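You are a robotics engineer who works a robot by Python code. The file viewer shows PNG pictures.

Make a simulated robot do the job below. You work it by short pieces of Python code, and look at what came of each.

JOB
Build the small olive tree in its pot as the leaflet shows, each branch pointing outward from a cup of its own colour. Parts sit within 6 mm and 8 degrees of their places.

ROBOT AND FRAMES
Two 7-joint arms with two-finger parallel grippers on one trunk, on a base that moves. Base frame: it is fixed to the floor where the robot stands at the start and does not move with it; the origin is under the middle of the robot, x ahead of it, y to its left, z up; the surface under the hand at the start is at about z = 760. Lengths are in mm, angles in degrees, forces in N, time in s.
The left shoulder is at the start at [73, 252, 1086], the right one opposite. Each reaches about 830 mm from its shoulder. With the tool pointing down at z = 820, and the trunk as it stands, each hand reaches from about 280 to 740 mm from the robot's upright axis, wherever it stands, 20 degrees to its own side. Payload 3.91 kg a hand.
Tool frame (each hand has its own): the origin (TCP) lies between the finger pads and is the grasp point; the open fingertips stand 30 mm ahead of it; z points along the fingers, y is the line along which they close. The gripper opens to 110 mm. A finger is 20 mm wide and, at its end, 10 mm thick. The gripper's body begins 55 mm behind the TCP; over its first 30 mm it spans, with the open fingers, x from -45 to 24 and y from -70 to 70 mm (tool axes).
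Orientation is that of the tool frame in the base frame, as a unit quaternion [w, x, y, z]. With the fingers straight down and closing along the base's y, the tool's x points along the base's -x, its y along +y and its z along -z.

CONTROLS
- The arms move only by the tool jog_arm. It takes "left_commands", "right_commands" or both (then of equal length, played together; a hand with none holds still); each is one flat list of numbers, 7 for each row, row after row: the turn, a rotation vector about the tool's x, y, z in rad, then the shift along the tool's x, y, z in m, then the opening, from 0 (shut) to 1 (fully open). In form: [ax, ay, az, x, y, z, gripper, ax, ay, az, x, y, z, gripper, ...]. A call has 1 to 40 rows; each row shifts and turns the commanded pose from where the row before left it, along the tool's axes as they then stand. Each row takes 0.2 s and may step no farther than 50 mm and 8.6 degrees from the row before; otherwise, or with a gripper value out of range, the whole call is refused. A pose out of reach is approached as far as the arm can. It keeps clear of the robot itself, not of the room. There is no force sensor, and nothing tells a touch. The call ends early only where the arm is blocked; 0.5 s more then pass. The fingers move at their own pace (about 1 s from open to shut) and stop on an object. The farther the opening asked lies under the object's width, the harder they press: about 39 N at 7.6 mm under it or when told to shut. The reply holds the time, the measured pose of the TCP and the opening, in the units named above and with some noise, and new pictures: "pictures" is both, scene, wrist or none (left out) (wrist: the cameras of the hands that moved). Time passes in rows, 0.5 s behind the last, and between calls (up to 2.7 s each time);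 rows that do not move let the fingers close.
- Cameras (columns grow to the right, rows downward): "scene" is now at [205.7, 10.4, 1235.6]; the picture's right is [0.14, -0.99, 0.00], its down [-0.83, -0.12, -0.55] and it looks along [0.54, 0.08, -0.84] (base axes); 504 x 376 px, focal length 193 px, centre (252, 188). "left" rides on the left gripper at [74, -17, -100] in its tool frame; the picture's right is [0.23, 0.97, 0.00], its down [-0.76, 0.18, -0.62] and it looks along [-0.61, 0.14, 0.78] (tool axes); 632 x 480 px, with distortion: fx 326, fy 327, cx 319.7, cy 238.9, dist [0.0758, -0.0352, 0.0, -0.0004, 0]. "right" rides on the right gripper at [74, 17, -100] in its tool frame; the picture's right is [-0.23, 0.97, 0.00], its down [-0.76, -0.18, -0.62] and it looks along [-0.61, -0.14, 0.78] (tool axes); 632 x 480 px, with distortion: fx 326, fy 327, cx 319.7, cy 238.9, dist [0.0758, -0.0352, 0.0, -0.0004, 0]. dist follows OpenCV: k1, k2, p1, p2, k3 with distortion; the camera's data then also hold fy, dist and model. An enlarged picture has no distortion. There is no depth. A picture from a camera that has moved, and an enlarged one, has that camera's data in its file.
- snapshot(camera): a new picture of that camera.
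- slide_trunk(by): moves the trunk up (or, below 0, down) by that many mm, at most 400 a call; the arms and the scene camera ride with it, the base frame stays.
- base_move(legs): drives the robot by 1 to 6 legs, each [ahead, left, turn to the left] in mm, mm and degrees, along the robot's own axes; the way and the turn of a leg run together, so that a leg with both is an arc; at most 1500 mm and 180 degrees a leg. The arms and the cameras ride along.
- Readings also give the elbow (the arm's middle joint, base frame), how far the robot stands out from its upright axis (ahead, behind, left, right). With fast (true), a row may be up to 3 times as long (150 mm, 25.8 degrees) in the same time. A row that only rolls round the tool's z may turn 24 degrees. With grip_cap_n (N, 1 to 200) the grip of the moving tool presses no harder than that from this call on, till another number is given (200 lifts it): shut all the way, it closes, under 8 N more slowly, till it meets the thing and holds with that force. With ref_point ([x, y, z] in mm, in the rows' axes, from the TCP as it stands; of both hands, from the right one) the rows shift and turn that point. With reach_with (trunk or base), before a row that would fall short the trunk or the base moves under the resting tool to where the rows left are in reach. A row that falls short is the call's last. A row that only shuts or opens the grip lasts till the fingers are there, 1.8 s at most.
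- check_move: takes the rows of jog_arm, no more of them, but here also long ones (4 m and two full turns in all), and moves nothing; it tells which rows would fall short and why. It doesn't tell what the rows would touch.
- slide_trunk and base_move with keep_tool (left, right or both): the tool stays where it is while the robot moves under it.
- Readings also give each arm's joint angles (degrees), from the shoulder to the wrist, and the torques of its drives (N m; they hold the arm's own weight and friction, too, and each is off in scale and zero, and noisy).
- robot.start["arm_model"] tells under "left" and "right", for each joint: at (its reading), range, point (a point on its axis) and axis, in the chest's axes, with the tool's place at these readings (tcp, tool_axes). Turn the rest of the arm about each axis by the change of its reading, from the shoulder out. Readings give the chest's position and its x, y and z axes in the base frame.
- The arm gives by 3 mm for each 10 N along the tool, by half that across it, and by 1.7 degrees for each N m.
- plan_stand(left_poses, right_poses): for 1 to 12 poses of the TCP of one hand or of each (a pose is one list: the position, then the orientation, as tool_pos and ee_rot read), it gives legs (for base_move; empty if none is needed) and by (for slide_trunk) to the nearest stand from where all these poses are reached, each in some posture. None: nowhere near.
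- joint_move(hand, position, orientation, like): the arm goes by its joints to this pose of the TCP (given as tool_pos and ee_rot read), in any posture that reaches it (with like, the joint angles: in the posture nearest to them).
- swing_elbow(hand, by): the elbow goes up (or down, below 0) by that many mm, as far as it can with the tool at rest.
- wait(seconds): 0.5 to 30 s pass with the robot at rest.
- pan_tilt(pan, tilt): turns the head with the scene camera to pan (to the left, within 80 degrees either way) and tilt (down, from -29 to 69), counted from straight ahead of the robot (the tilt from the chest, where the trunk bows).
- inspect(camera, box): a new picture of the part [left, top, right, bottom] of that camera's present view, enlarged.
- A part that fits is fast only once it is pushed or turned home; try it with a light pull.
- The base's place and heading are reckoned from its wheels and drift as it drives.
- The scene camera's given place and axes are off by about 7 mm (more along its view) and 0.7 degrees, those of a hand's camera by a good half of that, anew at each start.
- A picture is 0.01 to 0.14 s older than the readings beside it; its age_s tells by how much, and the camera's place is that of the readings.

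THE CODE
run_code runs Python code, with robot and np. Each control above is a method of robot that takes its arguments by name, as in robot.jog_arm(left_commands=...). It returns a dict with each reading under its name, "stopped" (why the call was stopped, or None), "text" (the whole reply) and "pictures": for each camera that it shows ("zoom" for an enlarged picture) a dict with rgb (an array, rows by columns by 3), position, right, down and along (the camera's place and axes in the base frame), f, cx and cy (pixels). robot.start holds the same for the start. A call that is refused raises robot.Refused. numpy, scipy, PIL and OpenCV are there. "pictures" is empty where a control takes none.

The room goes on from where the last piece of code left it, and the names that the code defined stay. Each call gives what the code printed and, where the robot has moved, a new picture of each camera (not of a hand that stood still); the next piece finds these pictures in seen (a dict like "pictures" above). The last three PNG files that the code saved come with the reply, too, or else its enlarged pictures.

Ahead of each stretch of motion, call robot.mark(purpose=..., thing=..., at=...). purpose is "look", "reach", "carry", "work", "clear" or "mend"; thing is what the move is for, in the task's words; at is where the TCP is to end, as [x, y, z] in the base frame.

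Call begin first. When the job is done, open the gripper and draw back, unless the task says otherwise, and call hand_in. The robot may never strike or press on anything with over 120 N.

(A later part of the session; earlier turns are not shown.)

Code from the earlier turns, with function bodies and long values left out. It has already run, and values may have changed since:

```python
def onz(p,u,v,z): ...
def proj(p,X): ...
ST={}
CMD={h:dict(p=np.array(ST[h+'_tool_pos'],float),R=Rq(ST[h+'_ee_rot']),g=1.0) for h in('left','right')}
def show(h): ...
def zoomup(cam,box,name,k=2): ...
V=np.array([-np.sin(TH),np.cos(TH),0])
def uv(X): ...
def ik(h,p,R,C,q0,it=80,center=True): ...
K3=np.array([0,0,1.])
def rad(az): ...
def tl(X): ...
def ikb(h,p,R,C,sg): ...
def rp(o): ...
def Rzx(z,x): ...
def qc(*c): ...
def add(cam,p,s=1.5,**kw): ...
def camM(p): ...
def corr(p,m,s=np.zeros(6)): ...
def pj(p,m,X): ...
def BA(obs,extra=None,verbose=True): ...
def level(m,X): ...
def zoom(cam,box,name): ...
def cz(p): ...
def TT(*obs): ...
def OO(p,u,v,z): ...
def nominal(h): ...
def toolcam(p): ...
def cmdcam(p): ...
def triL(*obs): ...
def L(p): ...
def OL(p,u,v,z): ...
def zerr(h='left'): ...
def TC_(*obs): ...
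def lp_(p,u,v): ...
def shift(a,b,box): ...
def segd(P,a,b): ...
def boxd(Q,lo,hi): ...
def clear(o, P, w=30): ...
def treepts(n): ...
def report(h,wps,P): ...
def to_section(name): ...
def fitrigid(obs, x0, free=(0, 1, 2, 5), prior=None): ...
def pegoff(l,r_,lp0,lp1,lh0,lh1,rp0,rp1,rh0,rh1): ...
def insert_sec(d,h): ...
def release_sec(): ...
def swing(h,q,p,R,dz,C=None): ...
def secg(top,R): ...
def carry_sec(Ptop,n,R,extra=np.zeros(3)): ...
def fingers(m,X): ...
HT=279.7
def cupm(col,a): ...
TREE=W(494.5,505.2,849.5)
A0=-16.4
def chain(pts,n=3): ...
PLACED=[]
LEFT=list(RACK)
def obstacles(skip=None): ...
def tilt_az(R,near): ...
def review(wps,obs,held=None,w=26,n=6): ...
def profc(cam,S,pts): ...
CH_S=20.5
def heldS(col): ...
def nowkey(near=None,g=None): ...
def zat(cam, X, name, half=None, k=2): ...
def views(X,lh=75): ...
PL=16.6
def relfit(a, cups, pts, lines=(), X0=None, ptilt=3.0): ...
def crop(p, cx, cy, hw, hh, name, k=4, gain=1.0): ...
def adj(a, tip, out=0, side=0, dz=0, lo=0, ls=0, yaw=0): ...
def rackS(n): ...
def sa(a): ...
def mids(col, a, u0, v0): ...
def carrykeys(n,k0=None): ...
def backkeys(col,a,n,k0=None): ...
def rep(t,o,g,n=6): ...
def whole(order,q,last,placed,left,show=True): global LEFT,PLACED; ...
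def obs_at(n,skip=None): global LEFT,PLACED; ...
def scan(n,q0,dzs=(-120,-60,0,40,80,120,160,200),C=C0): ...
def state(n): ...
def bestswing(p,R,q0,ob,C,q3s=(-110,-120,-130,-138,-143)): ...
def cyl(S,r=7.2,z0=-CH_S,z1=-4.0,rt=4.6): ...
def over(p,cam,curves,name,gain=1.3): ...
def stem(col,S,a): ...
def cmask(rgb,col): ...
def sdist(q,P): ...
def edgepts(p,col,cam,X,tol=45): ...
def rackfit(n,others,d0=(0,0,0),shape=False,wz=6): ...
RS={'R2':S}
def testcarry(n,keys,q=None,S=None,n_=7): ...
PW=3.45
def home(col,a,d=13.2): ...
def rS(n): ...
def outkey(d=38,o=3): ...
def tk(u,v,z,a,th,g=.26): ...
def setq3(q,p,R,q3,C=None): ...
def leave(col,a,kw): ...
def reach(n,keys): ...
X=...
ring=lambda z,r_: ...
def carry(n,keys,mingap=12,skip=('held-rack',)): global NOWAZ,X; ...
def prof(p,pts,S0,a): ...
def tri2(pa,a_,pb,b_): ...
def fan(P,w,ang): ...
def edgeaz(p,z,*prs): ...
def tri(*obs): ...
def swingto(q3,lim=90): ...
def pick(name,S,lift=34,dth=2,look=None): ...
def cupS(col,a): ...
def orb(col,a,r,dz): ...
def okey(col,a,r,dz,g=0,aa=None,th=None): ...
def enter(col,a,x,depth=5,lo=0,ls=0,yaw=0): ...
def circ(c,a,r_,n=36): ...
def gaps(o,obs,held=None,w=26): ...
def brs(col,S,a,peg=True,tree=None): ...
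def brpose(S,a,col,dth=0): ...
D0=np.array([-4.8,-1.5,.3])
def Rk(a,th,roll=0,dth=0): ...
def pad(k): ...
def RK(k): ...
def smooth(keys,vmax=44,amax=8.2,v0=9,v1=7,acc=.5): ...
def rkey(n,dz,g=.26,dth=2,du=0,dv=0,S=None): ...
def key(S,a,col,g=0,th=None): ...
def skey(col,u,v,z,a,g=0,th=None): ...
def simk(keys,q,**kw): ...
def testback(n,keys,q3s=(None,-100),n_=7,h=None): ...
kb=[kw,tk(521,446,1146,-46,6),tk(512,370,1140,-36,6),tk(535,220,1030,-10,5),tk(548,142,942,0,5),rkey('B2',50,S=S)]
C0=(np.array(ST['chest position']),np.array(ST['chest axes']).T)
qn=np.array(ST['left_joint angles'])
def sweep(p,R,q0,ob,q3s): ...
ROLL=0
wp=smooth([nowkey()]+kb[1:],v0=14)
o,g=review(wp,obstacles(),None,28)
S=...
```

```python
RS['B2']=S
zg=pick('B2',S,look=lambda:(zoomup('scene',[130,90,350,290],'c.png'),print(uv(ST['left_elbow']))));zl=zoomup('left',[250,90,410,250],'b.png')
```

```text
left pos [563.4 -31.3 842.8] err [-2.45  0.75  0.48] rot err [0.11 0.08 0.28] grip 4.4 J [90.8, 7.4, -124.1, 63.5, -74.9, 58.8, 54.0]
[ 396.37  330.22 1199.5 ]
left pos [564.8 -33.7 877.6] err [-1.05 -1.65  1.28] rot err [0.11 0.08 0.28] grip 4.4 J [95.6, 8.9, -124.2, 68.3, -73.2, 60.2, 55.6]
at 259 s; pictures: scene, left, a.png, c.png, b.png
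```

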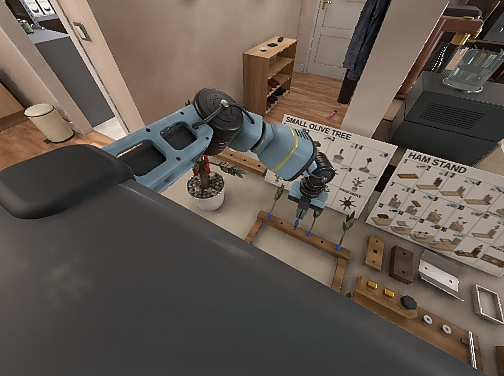

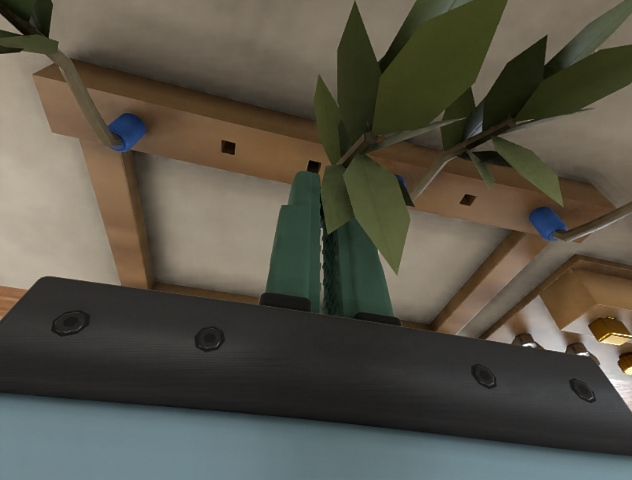

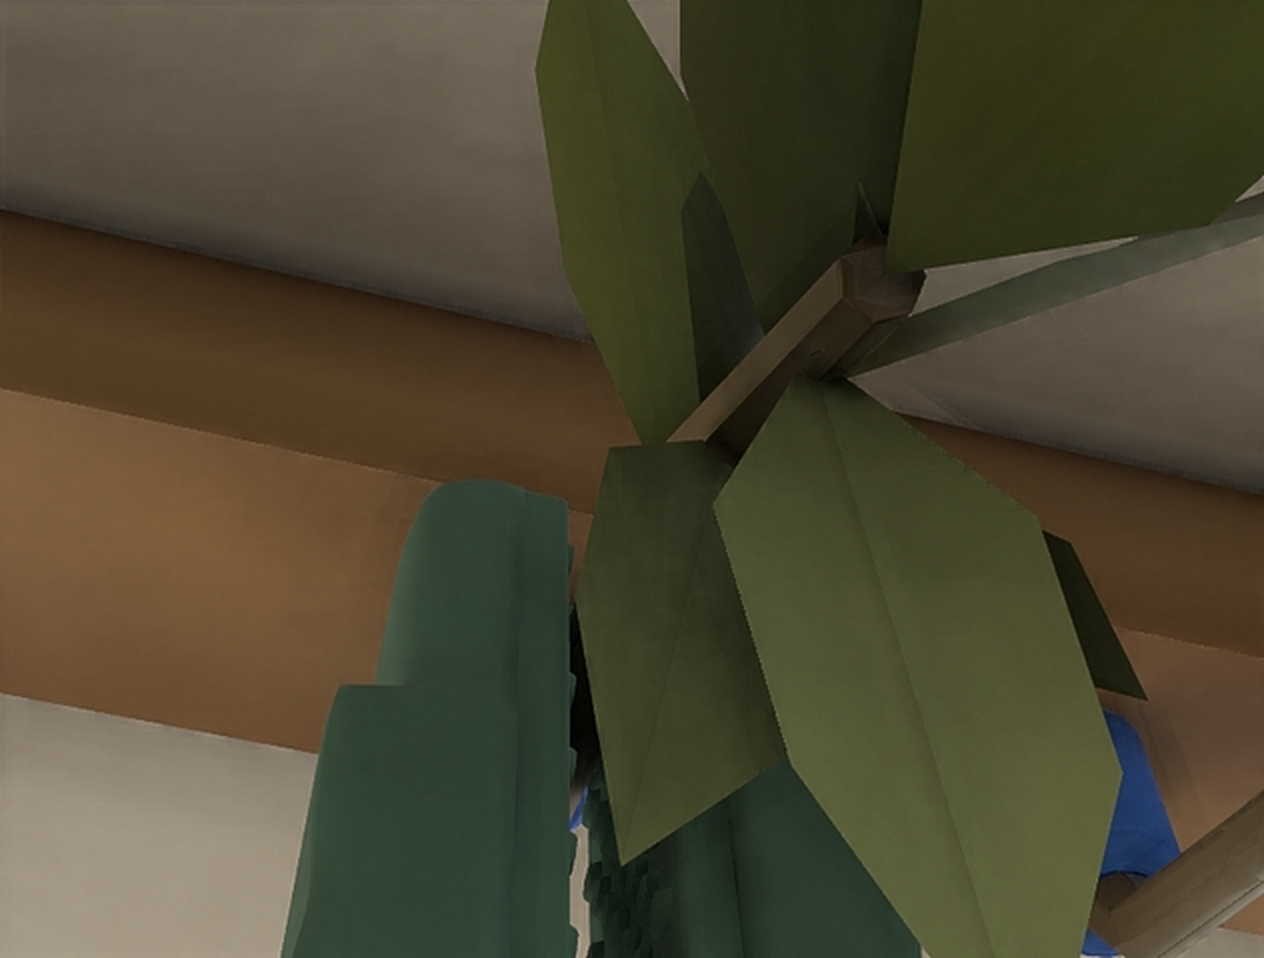

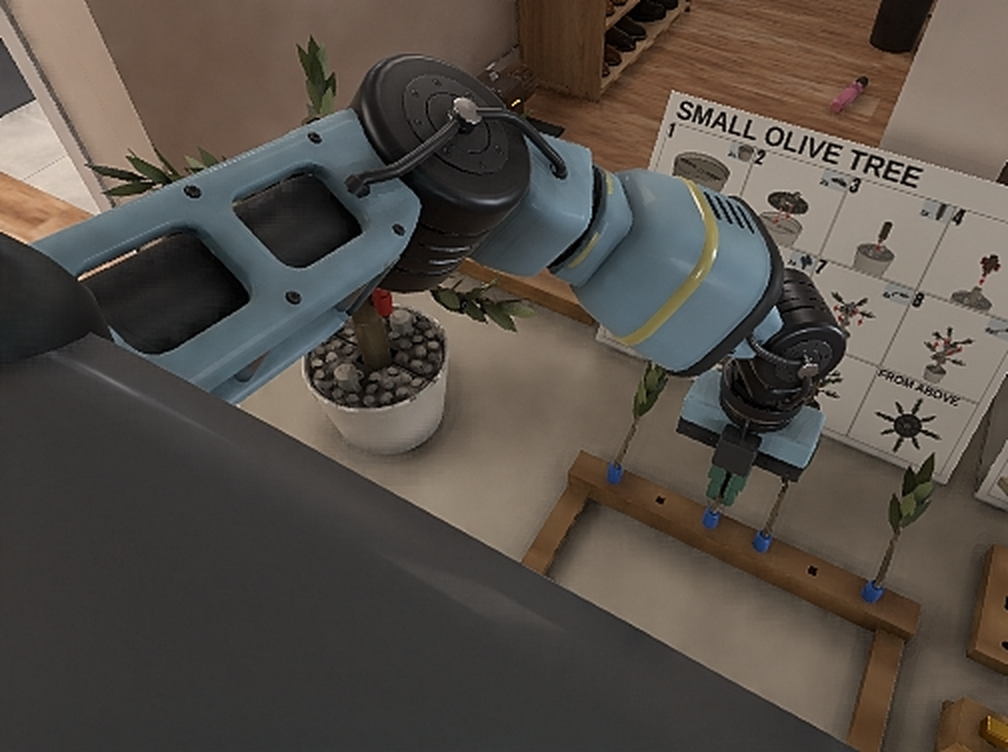

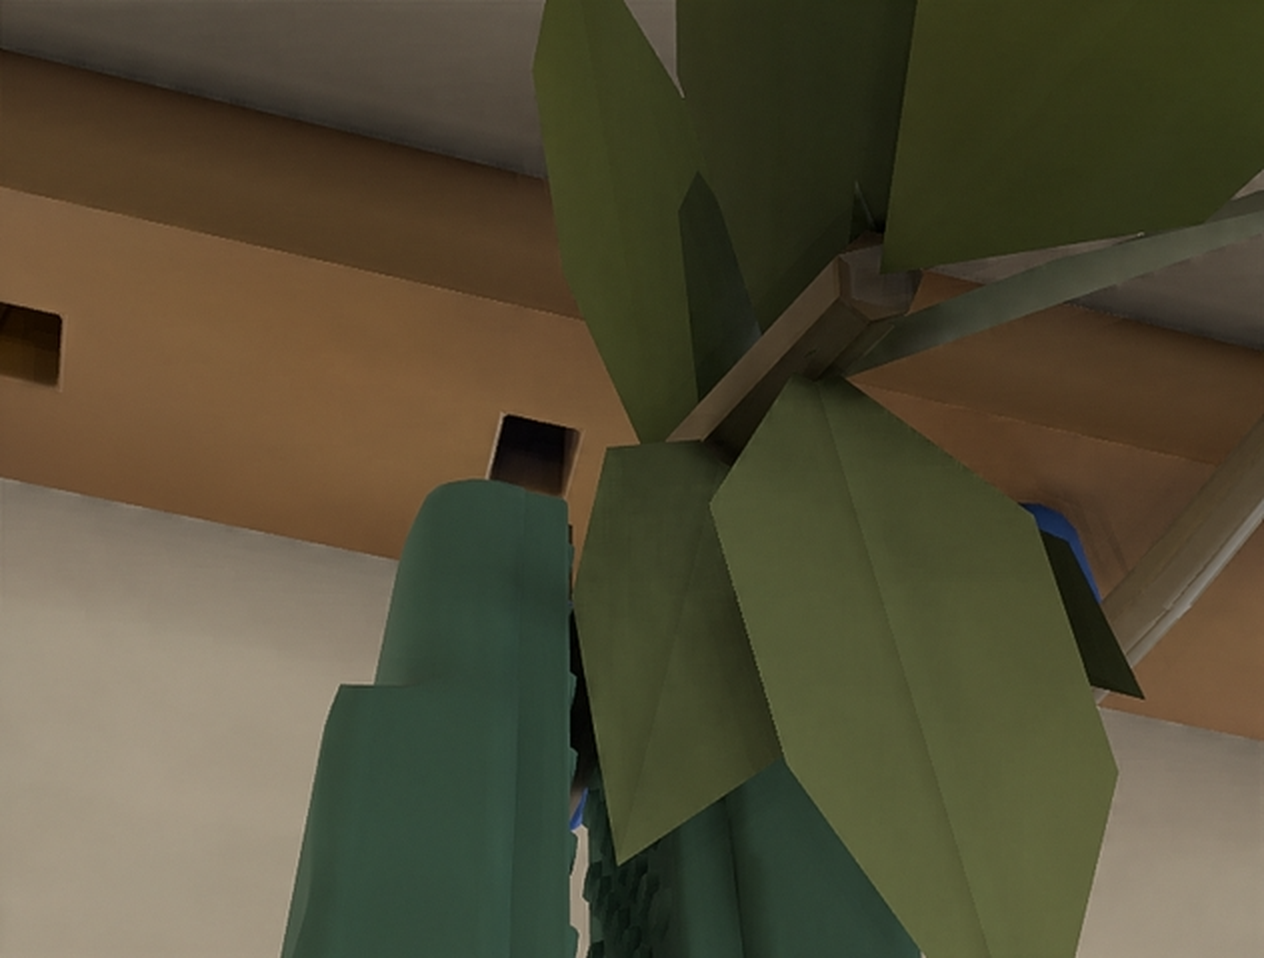

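```python
import inspect as _i
print(uv(S), LEFT, PLACED, ROLL)
keys=[nowkey(),rkey('B2',110,0,dth=1,dv=0,du=-2,S=S),skey('blue',535,230,1080,10),skey('blue',520,400,1165,38),skey('blue',535,490,1168,66),skey('blue',517,536,1162,84),okey('blue',90,29,31)]
va=carry('B2',keys,15)
show('left')
```

```text
[526.72 134.54 808.17] ['B1', 'B3', 'B4'] [('red', 0), ('red', 90), ('red', 180), ('red', 270), ('yel', 45), ('yel', 135), ('yel', 225), ('yel', 315)] 0
c 21 end [ 145   65 -134   84  -69   92  101] elb [ 192  607 1359] mg 12.7 ik 0.0 held-trunk:16@16 held-rack:33@0 held-placed:34@13 fing-rack:35@0 fing-placed:44@12 fing-trunk:46@16 body-rack:51@0 elbow-placed:60@0
every row is in reach
left pos [ 637.7  387.8 1190.7] err [-2.   -1.68  0.54] rot err [ 0.11 -0.1  -0.08] grip 4.4 J [140.6, 67.3, -126.4, 84.8, -72.4, 94.6, 102.4]
left pos [ 637.7  387.8 1190.7] err [-2.   -1.68  0.54] rot err [ 0.11 -0.1  -0.08] grip 4.4 J [140.6, 67.3, -126.4, 84.8, -72.4, 94.6, 102.4]
at 264 s; pictures: scene, left, a.png, b.png, c.png
```

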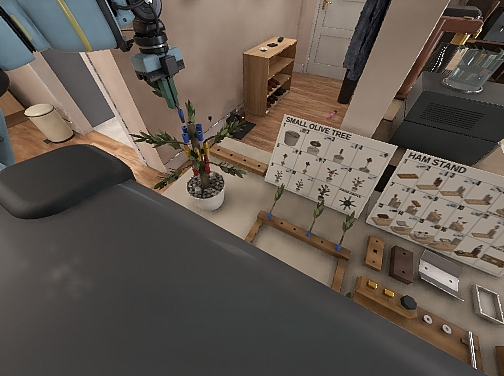

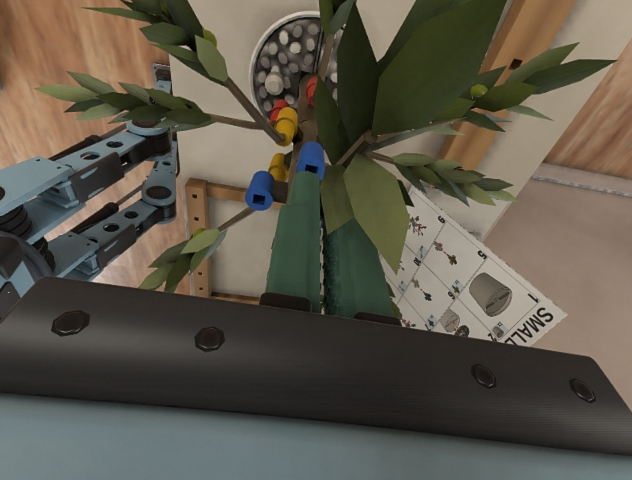

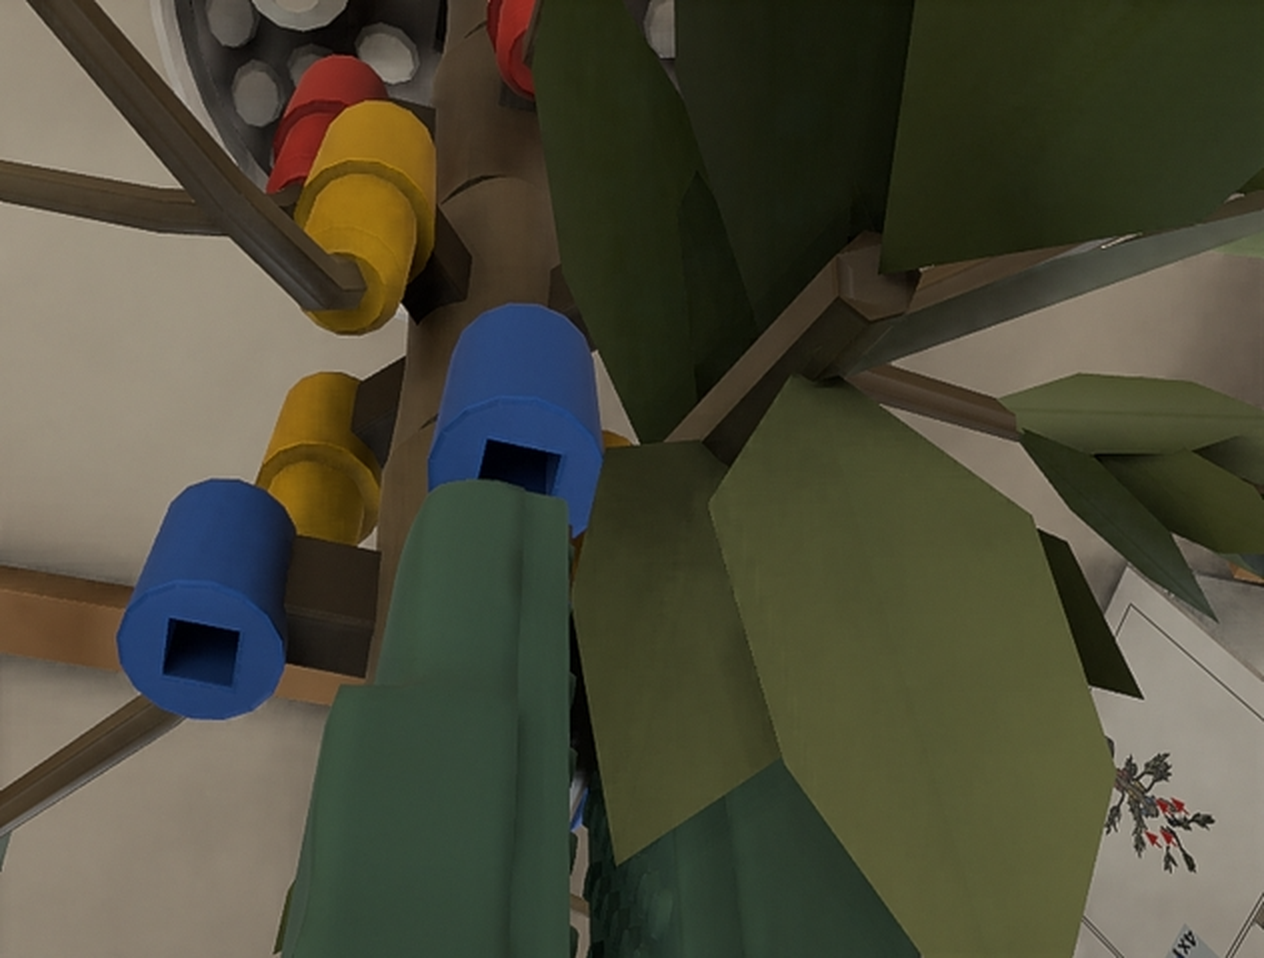

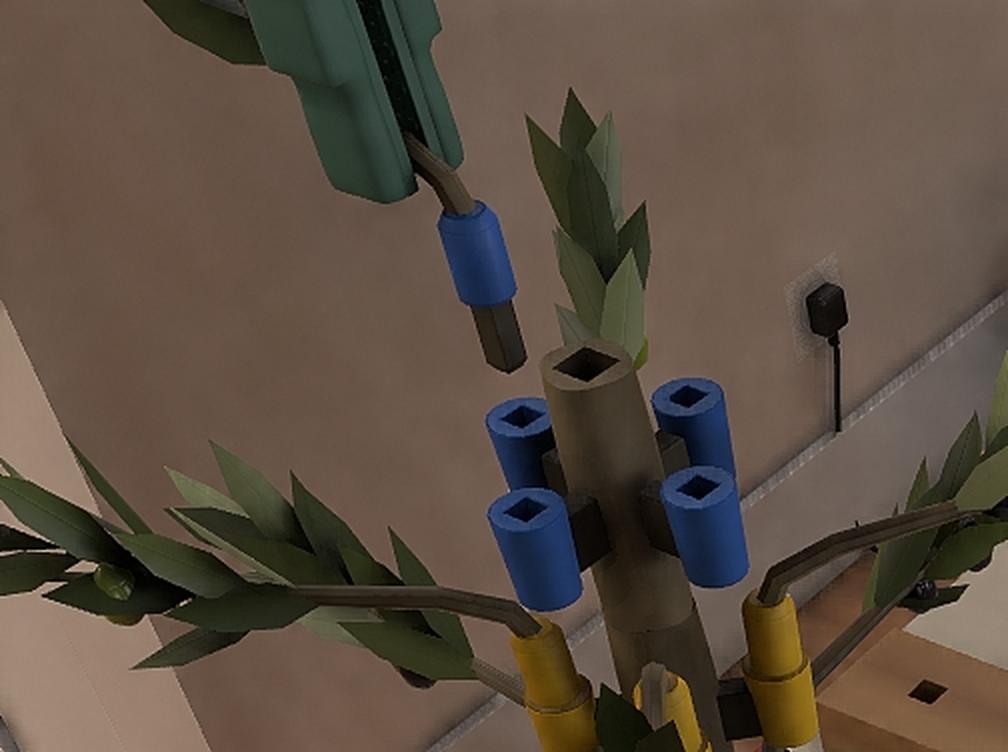

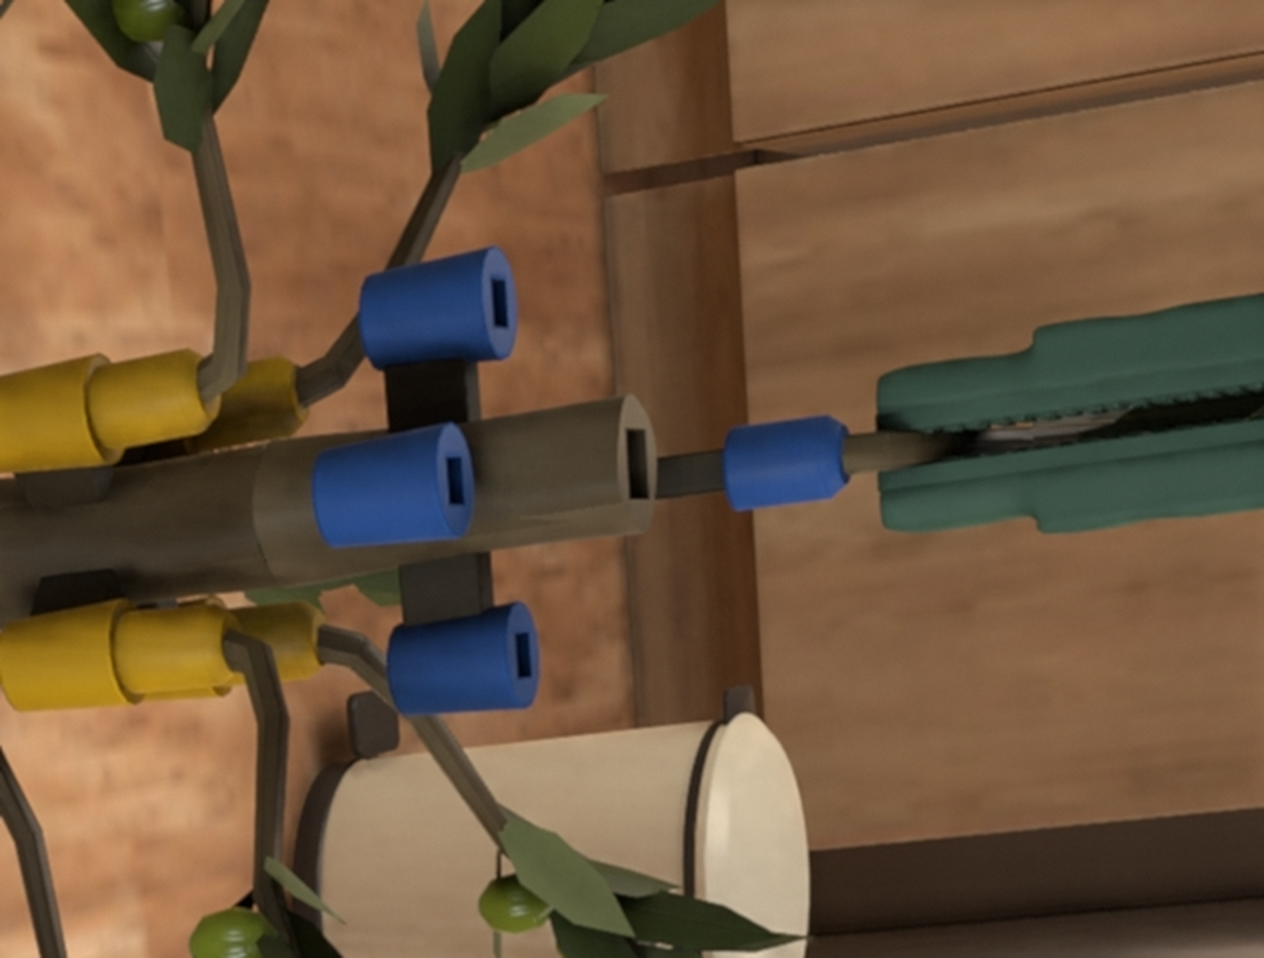

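```python
crop(va[1],510,370,70,70,'a.png',8,1.6);crop(va[2],700,470,180,100,'b.png',4,1.6);crop(va[0],520,470,100,100,'c.png',5,1.6)
```

```text
at 264 s; pictures: a.png, b.png, c.png
```

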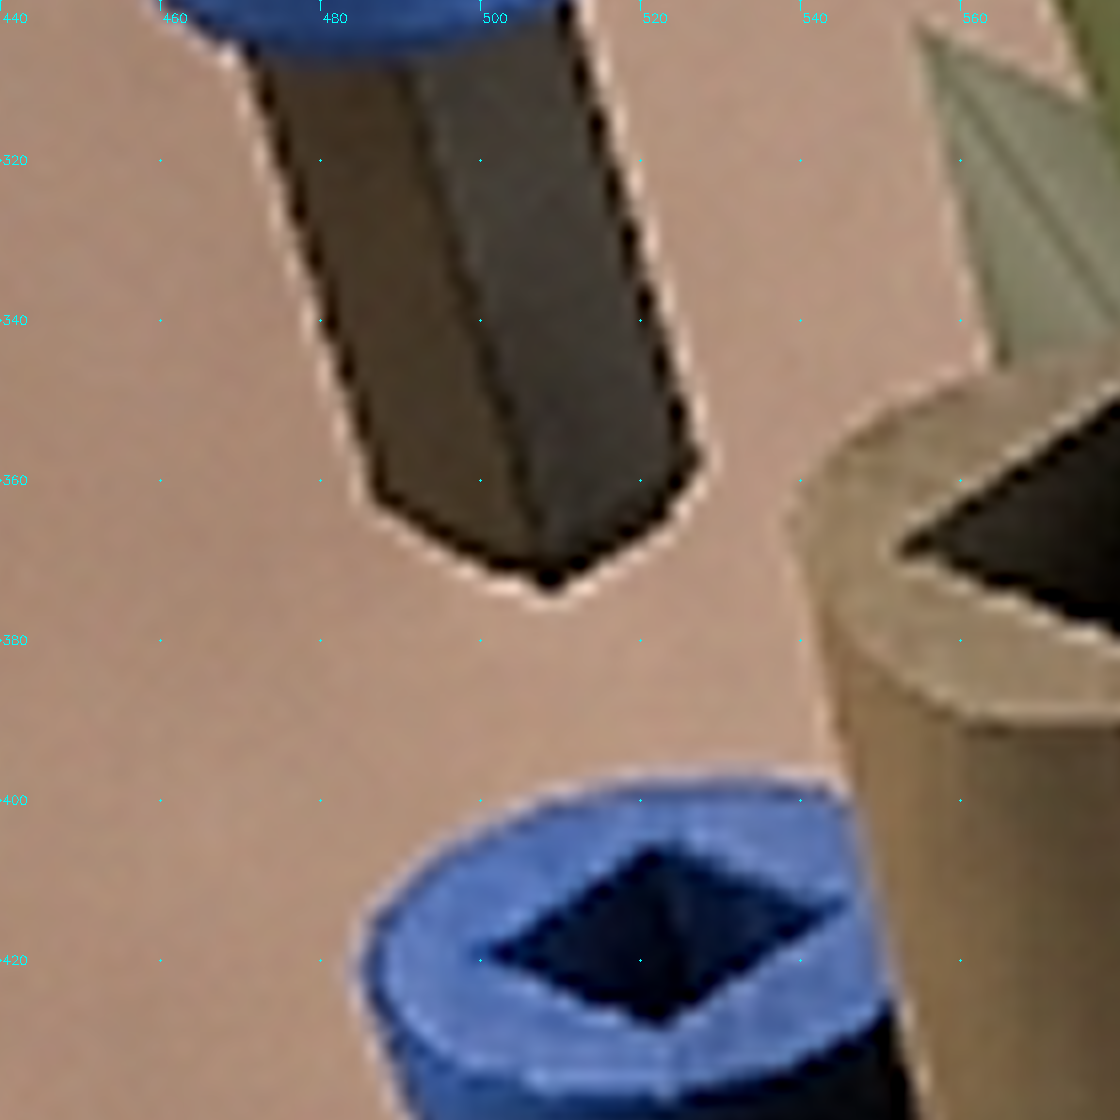

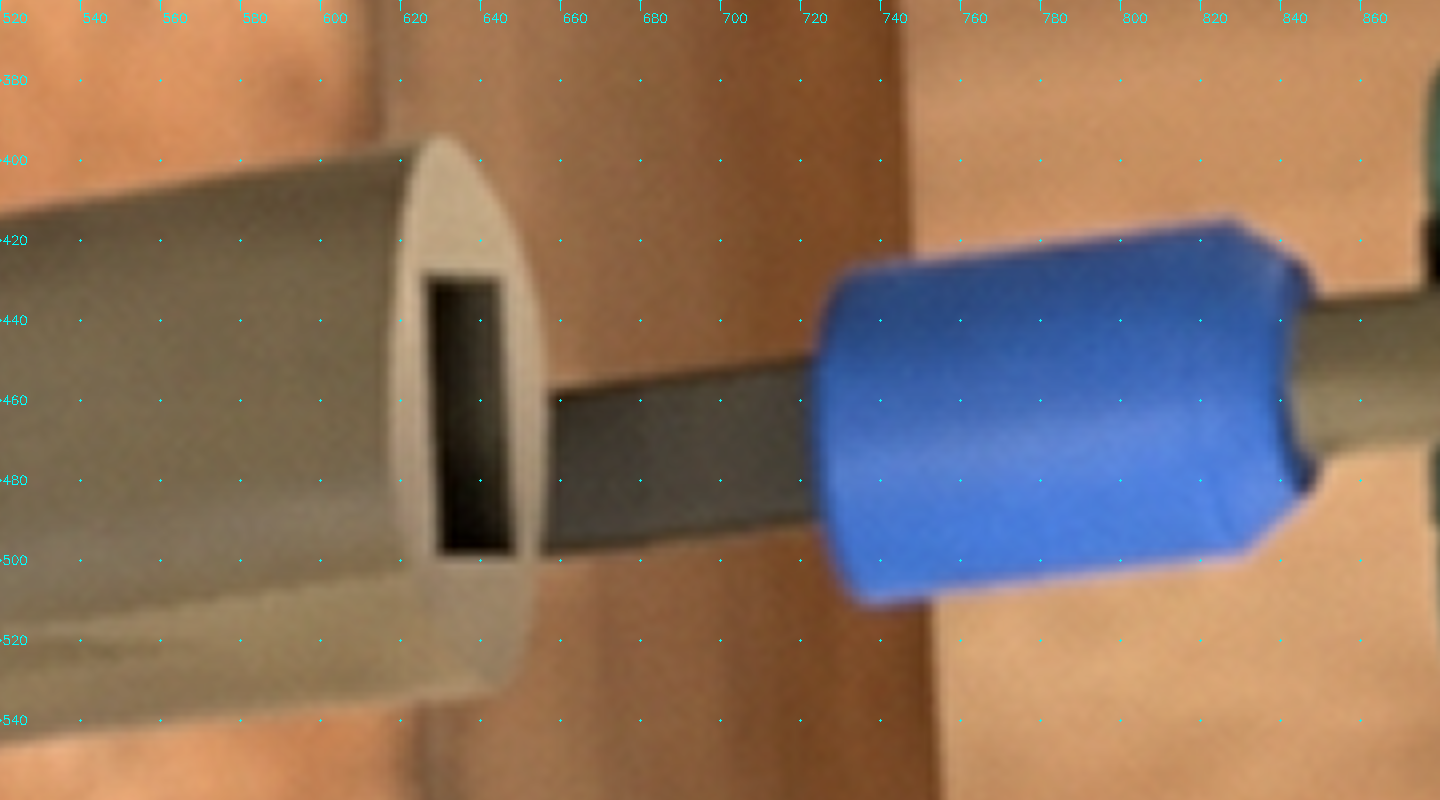

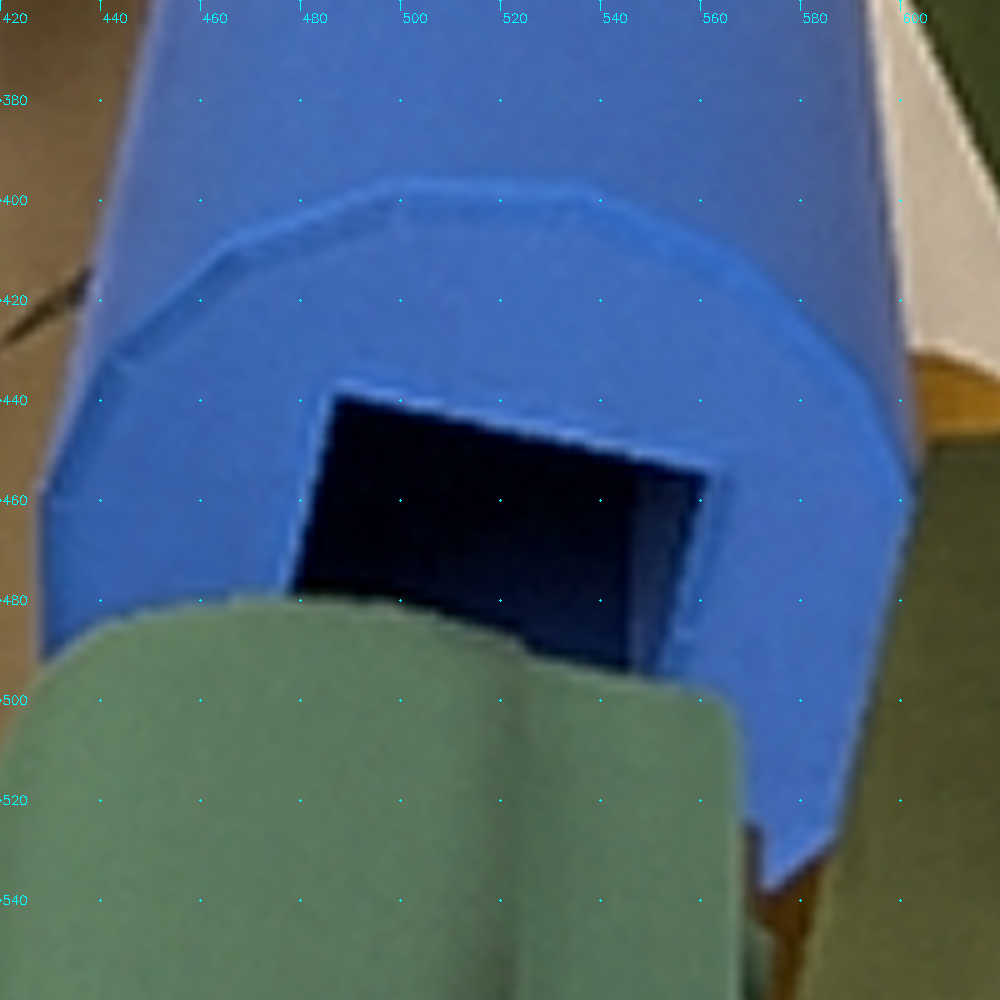

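```python
cr=L(va[2]);cs=L(va[1]);cl=L(va[0])
H_={a:cupS('blue',a)-K3*CH_S for a in (0,90,180,270)}
for a,(u,v) in {180:(499.5,303),270:(455,481),0:(523,656)}.items(): print(a,np.array([u,v])-proj(cr,H_[a])[0]*2)
print('top',np.array([637,464])-proj(cr,TREE+K3*HT+V*1.5)[0]*2, 'p90',proj(cr,H_[90])[0]*2)
for a,(u,v) in {90:(522.9,416.5),180:(524,509),270:(697,488),0:(688,397)}.items(): print(a,np.array([u,v])-proj(cs,H_[a])[0]*2)
edgeaz(va[0],X[2],((486.5,439),(562,454.5)),((486.5,439),(478,480)),((562,454.5),(552,495)))
A_,B_=onz(cl,486.5/2,439/2,X[2]),onz(cl,562/2,454.5/2,X[2]);w=np.linalg.norm(A_-B_);Hc=(A_+B_)/2-rad(A0+90-2.8)*w/2;print(w,uv(Hc),uv(X),proj(cl,Hc)[0]*2)
crop(va[2],490,480,70,220,'a.png',3,1.6)
```

```text
180 [-7.79 -1.24]
270 [-7.42  1.38]
0 [-6.86 -0.23]
top [-5.11 -1.28] p90 [571.46 485.91]
90 [ 3.04 -0.16]
180 [ 2.99 -0.5 ]
270 [ 3.57 -0.29]
0 [ 3.23 -0.36]
len 7.7 az 358.8 | len 4.7 az 269.3 | len 4.7 az 268.8 | 
7.698856137182475 [ 495.35  538.03 1105.7 ] [ 495.61  535.68 1105.7 ] [515.55 479.89]
at 264 s; pictures: a.png
```

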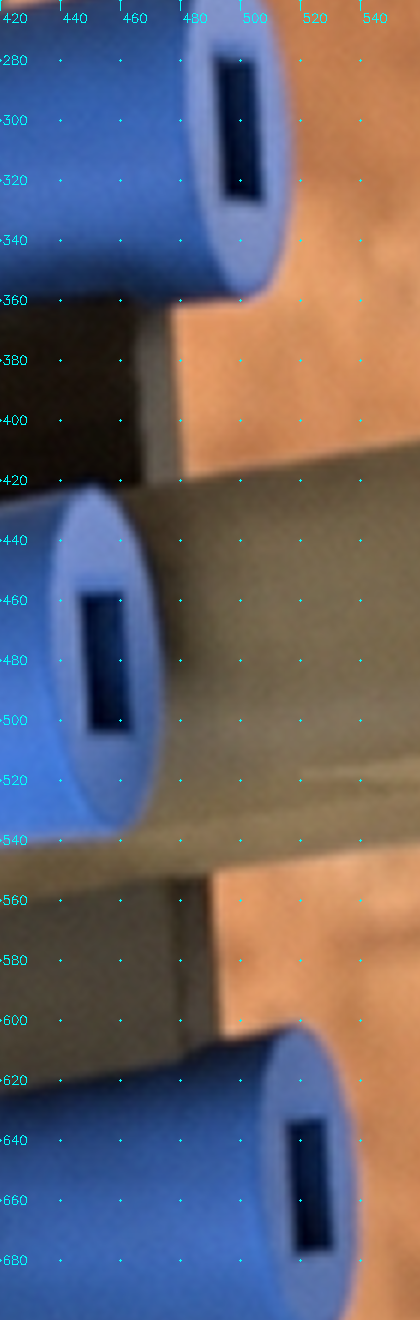

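```python
x,H=relfit(A0+88,[(va[0],515.6,479.9),(va[1],522.9,416.5),(va[2],564.5,482.6)],
 [(va[1],(PW,PW,-PL),486.5,362.5),(va[1],(-PW,PW,-PL),508.5,374),(va[1],(-PW,-PW,-PL),528,358.5),(va[0],(PW,-PW,-PL),572,526)],
 [(va[2],660,478.4),(va[2],720,469.8),(va[2],820,457.5),(va[1],492,305),(va[1],473.5,235)],X0=X)
x2,H=relfit(A0+88,[(va[0],515.6,479.9),(va[1],522.9,416.5),(va[2],564.5,482.6)],
 [(va[1],(PW,PW,-PL),486.5,362.5),(va[1],(-PW,PW,-PL),508.5,374),(va[1],(-PW,-PW,-PL),528,358.5)],
 [(va[2],660,478.4),(va[2],720,469.8),(va[2],820,457.5),(va[1],492,305),(va[1],473.5,235)],X0=X)
crop(va[1],480,270,70,70,'a.png',8,1.6)
```

```text
cup [ 495.73  536.5  1104.38] | peg out 1.33 side -1.37 up 14.36 | lean out -0.7 side 0.6 yaw -0.5 sd [0.18 0.12 0.18 0.73 0.35 1.23] res [ 1.   0.6 -0.3 -2.   0.1  0.5 -0.2 -0.8 -0.6  0.3 -0.3  0.6  0. ]
cup [ 495.73  536.5  1104.38] | peg out 1.65 side -1.43 up 14.14 | lean out -1.3 side 0.5 yaw 0.2 sd [0.31 0.16 0.25 0.85 0.4  1.35] res [ 0.5  0.9 -0.5 -1.6 -0.3  0.8 -0.2  0.5 -0.4  0.3  0. ]
at 264 s; pictures: a.png
```

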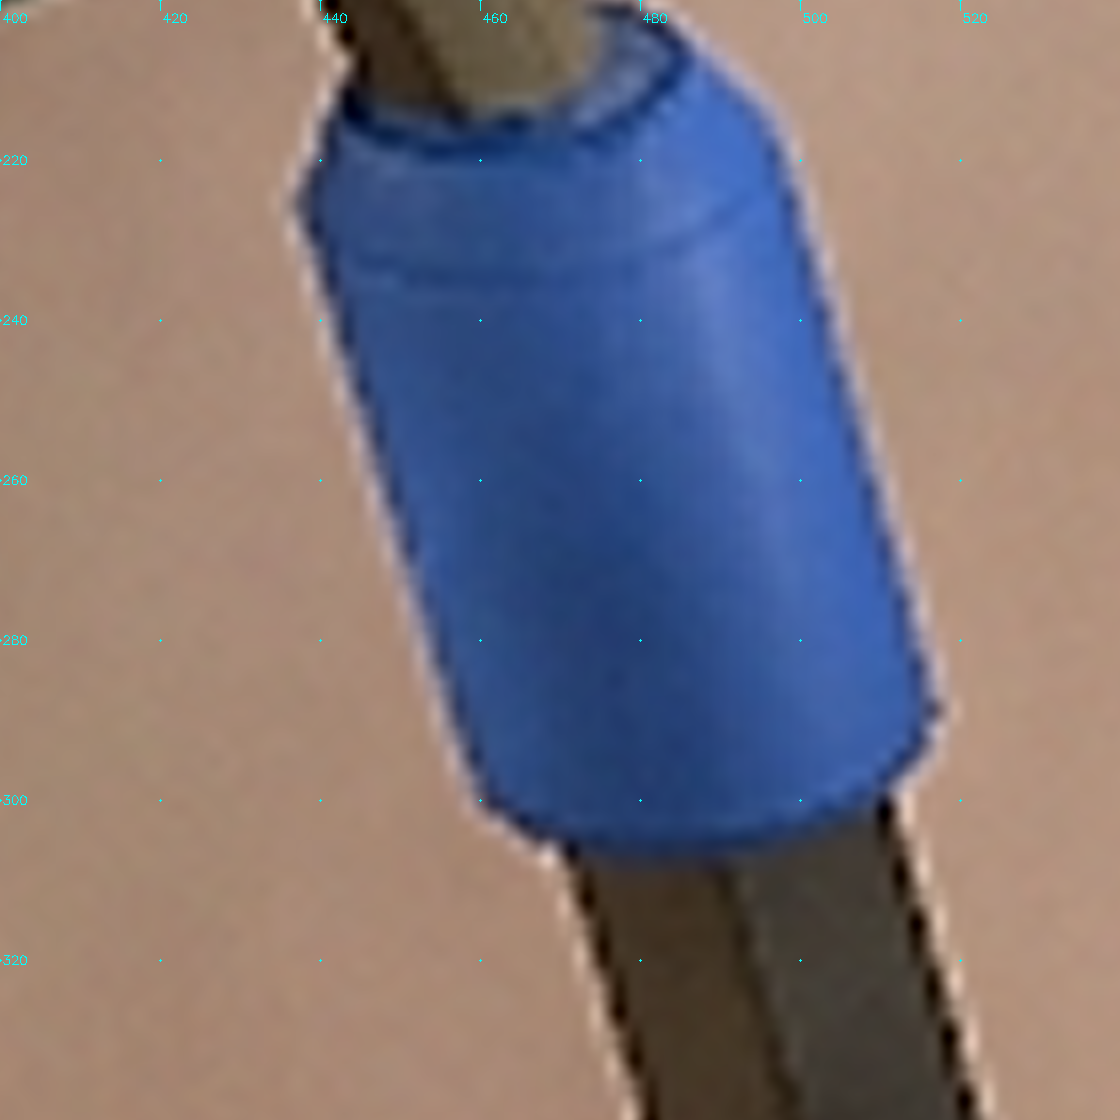

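```python
x,H=relfit(A0+88,[(va[0],515.6,479.9),(va[1],522.9,416.5),(va[2],564.5,482.6)],
 [(va[1],(PW,PW,-PL),486.5,362.5),(va[1],(-PW,PW,-PL),508.5,374),(va[1],(-PW,-PW,-PL),528,358.5),(va[0],(PW,-PW,-PL),572,526)],
 [(va[2],660,478.4),(va[2],720,469.8),(va[2],820,457.5),(va[1],492.5,310),(va[1],469,230),(va[1],487,290)],X0=X)
vb=enter('blue',90,x,lo=-x[3]*.6,ls=-x[4]*.6,yaw=0.3)
```

```text
cup [ 495.73  536.5  1104.38] | peg out 1.31 side -1.38 up 14.35 | lean out 0.9 side 0.5 yaw -0.7 sd [0.18 0.12 0.18 0.7  0.35 1.23] res [ 1.2  0.9 -0.4 -2.2  0.1  0.3 -0.1 -0.9 -0.6  0.2 -0.4  0.4  0.3  0. ]
left pos [ 633.1  386.8 1173. ] err [-4.17 -1.41  1.98] rot err [0.31 0.12 0.13] grip 4.4 J [139.3, 68.7, -126.8, 87.4, -74.1, 92.5, 104.1]
zerr 1.9775947384171104
at 265 s; pictures: scene, left, a.png, b.png, c.png
```

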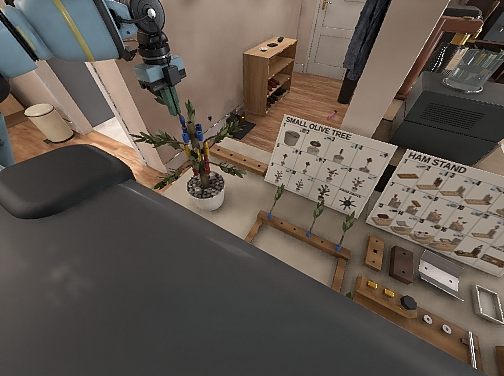

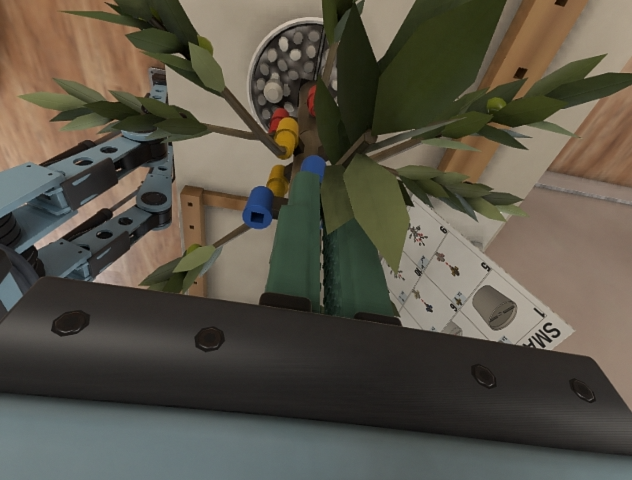

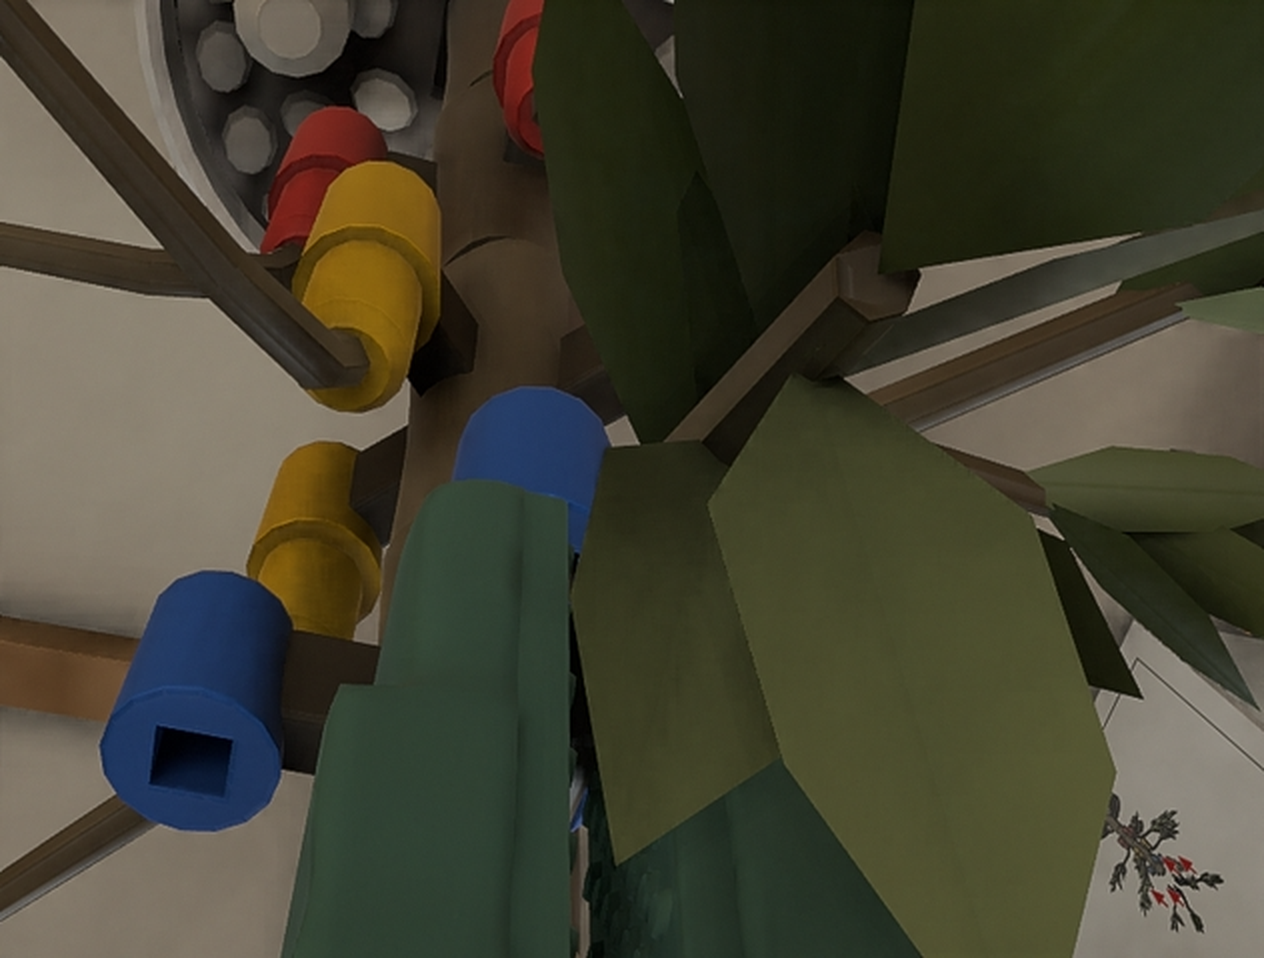

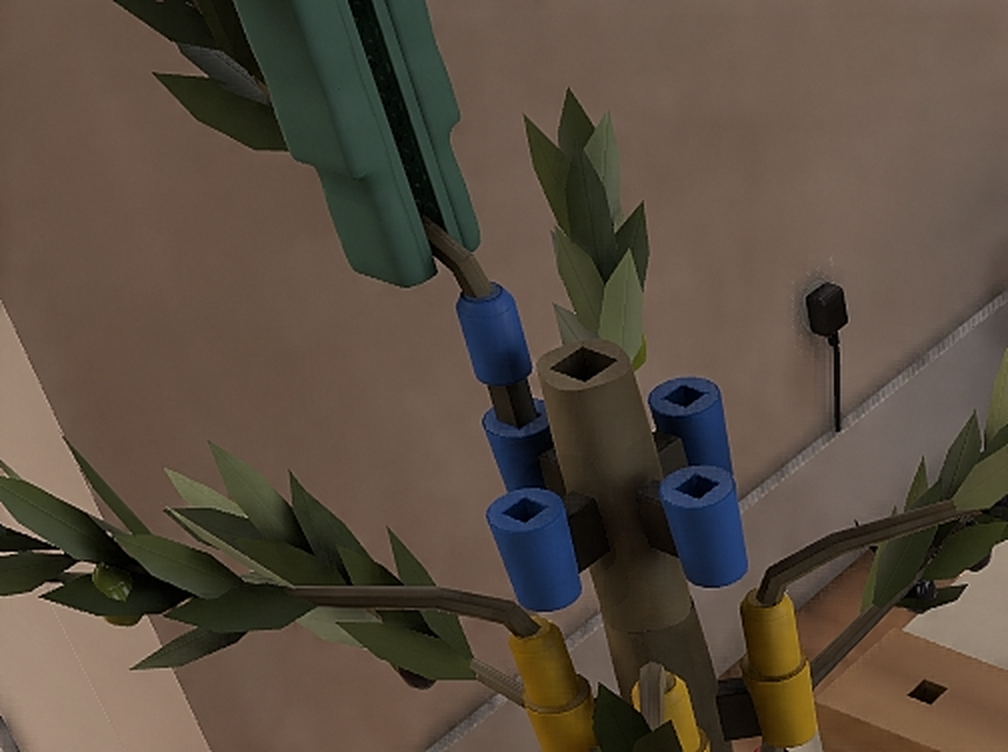

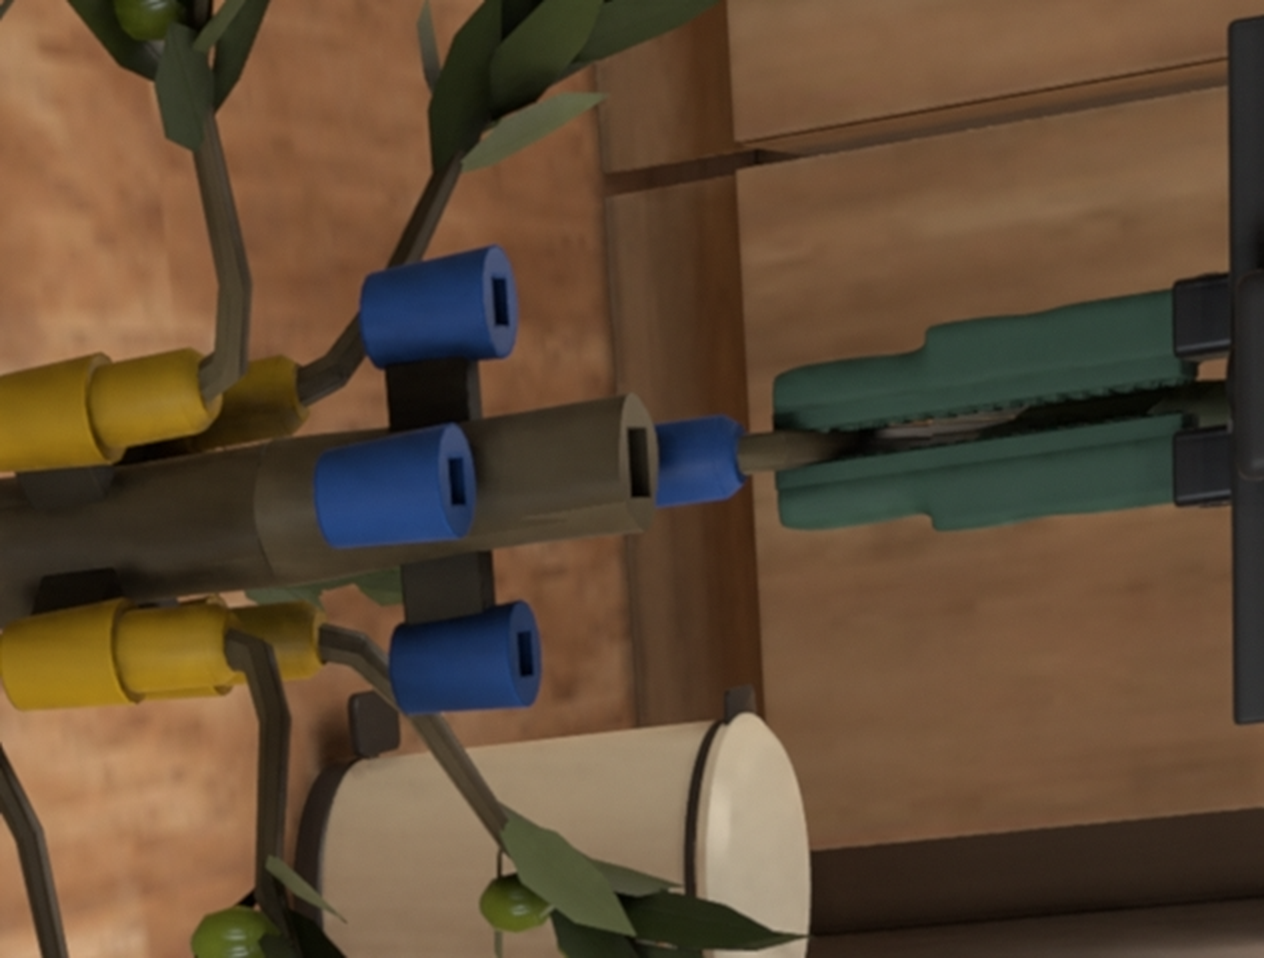

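```python
crop(vb[1],520,410,60,60,'a.png',8,1.6)
print(ST['left_joint angles'],[ (j['range']) for j in robot.start['arm_model']['left']['joints']] if 'joints' in robot.start['arm_model']['left'] else robot.start['arm_model']['left'])
print({k:v for k,v in ST.items() if 'torque' in k or 'chest' in k})
r=robot.snapshot(camera='scene');print(r['text'][:600])
```

```text
[139.3, 68.7, -126.8, 87.4, -74.1, 92.5, 104.1] {'at': [19.2, 123.0, 31.02, 113.93, 126.14, -90.78, 36.66], 'range': [[-66.0, 170.0], [-23.0, 147.0], [-147.0, 147.0], [2.0, 144.0], [-164.0, 164.0], [-115.0, 115.0], [-172.0, 172.0]], 'point': [[20.0, 182.0, 0.0], [20.0, 252.0, 0.0], [2.1, 335.7, 51.4], [-19.6, 522.7, 191.9], [50.7, 483.6, 255.8], [193.3, 359.0, 344.0], [221.4, 359.0, 296.7]], 'axis': [[0.0, -1.0, 0.0], [0.9444, 0.0, 0.3288], [0.1791, -0.8387, -0.5143], [0.723, 0.4667, -0.5094], [-0.6825, 0.5967, -0.4219], [-0.5128, -0.8024, -0.3053], [-0.5114, -0.0001, 0.8593]], 'slides': [False, False, False, False, False, False, False], 'tcp': [290.5, 359.0, 180.7], 'tool_axes': [[-0.8593, -0.0003, -0.5114], [-0.0003, 1.0, -0.0001], [0.5114, 0.0001, -0.8593]]}
{'left_joint torques': [12.06, -9.26, 6.64, -1.51, 0.02, -0.06, -0.07], 'right_joint torques': [20.33, 2.05, 4.55, 2.87, 0.66, -0.53, 0.2], 'chest position': [61.1, 46.7, 1259.4], 'chest axes': [[0.9444, -0.2989, -0.1369], [0.3017, 0.9534, 0.0], [0.1305, -0.0413, 0.9906]]}
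taken
at 265 s; pictures: a.png
```

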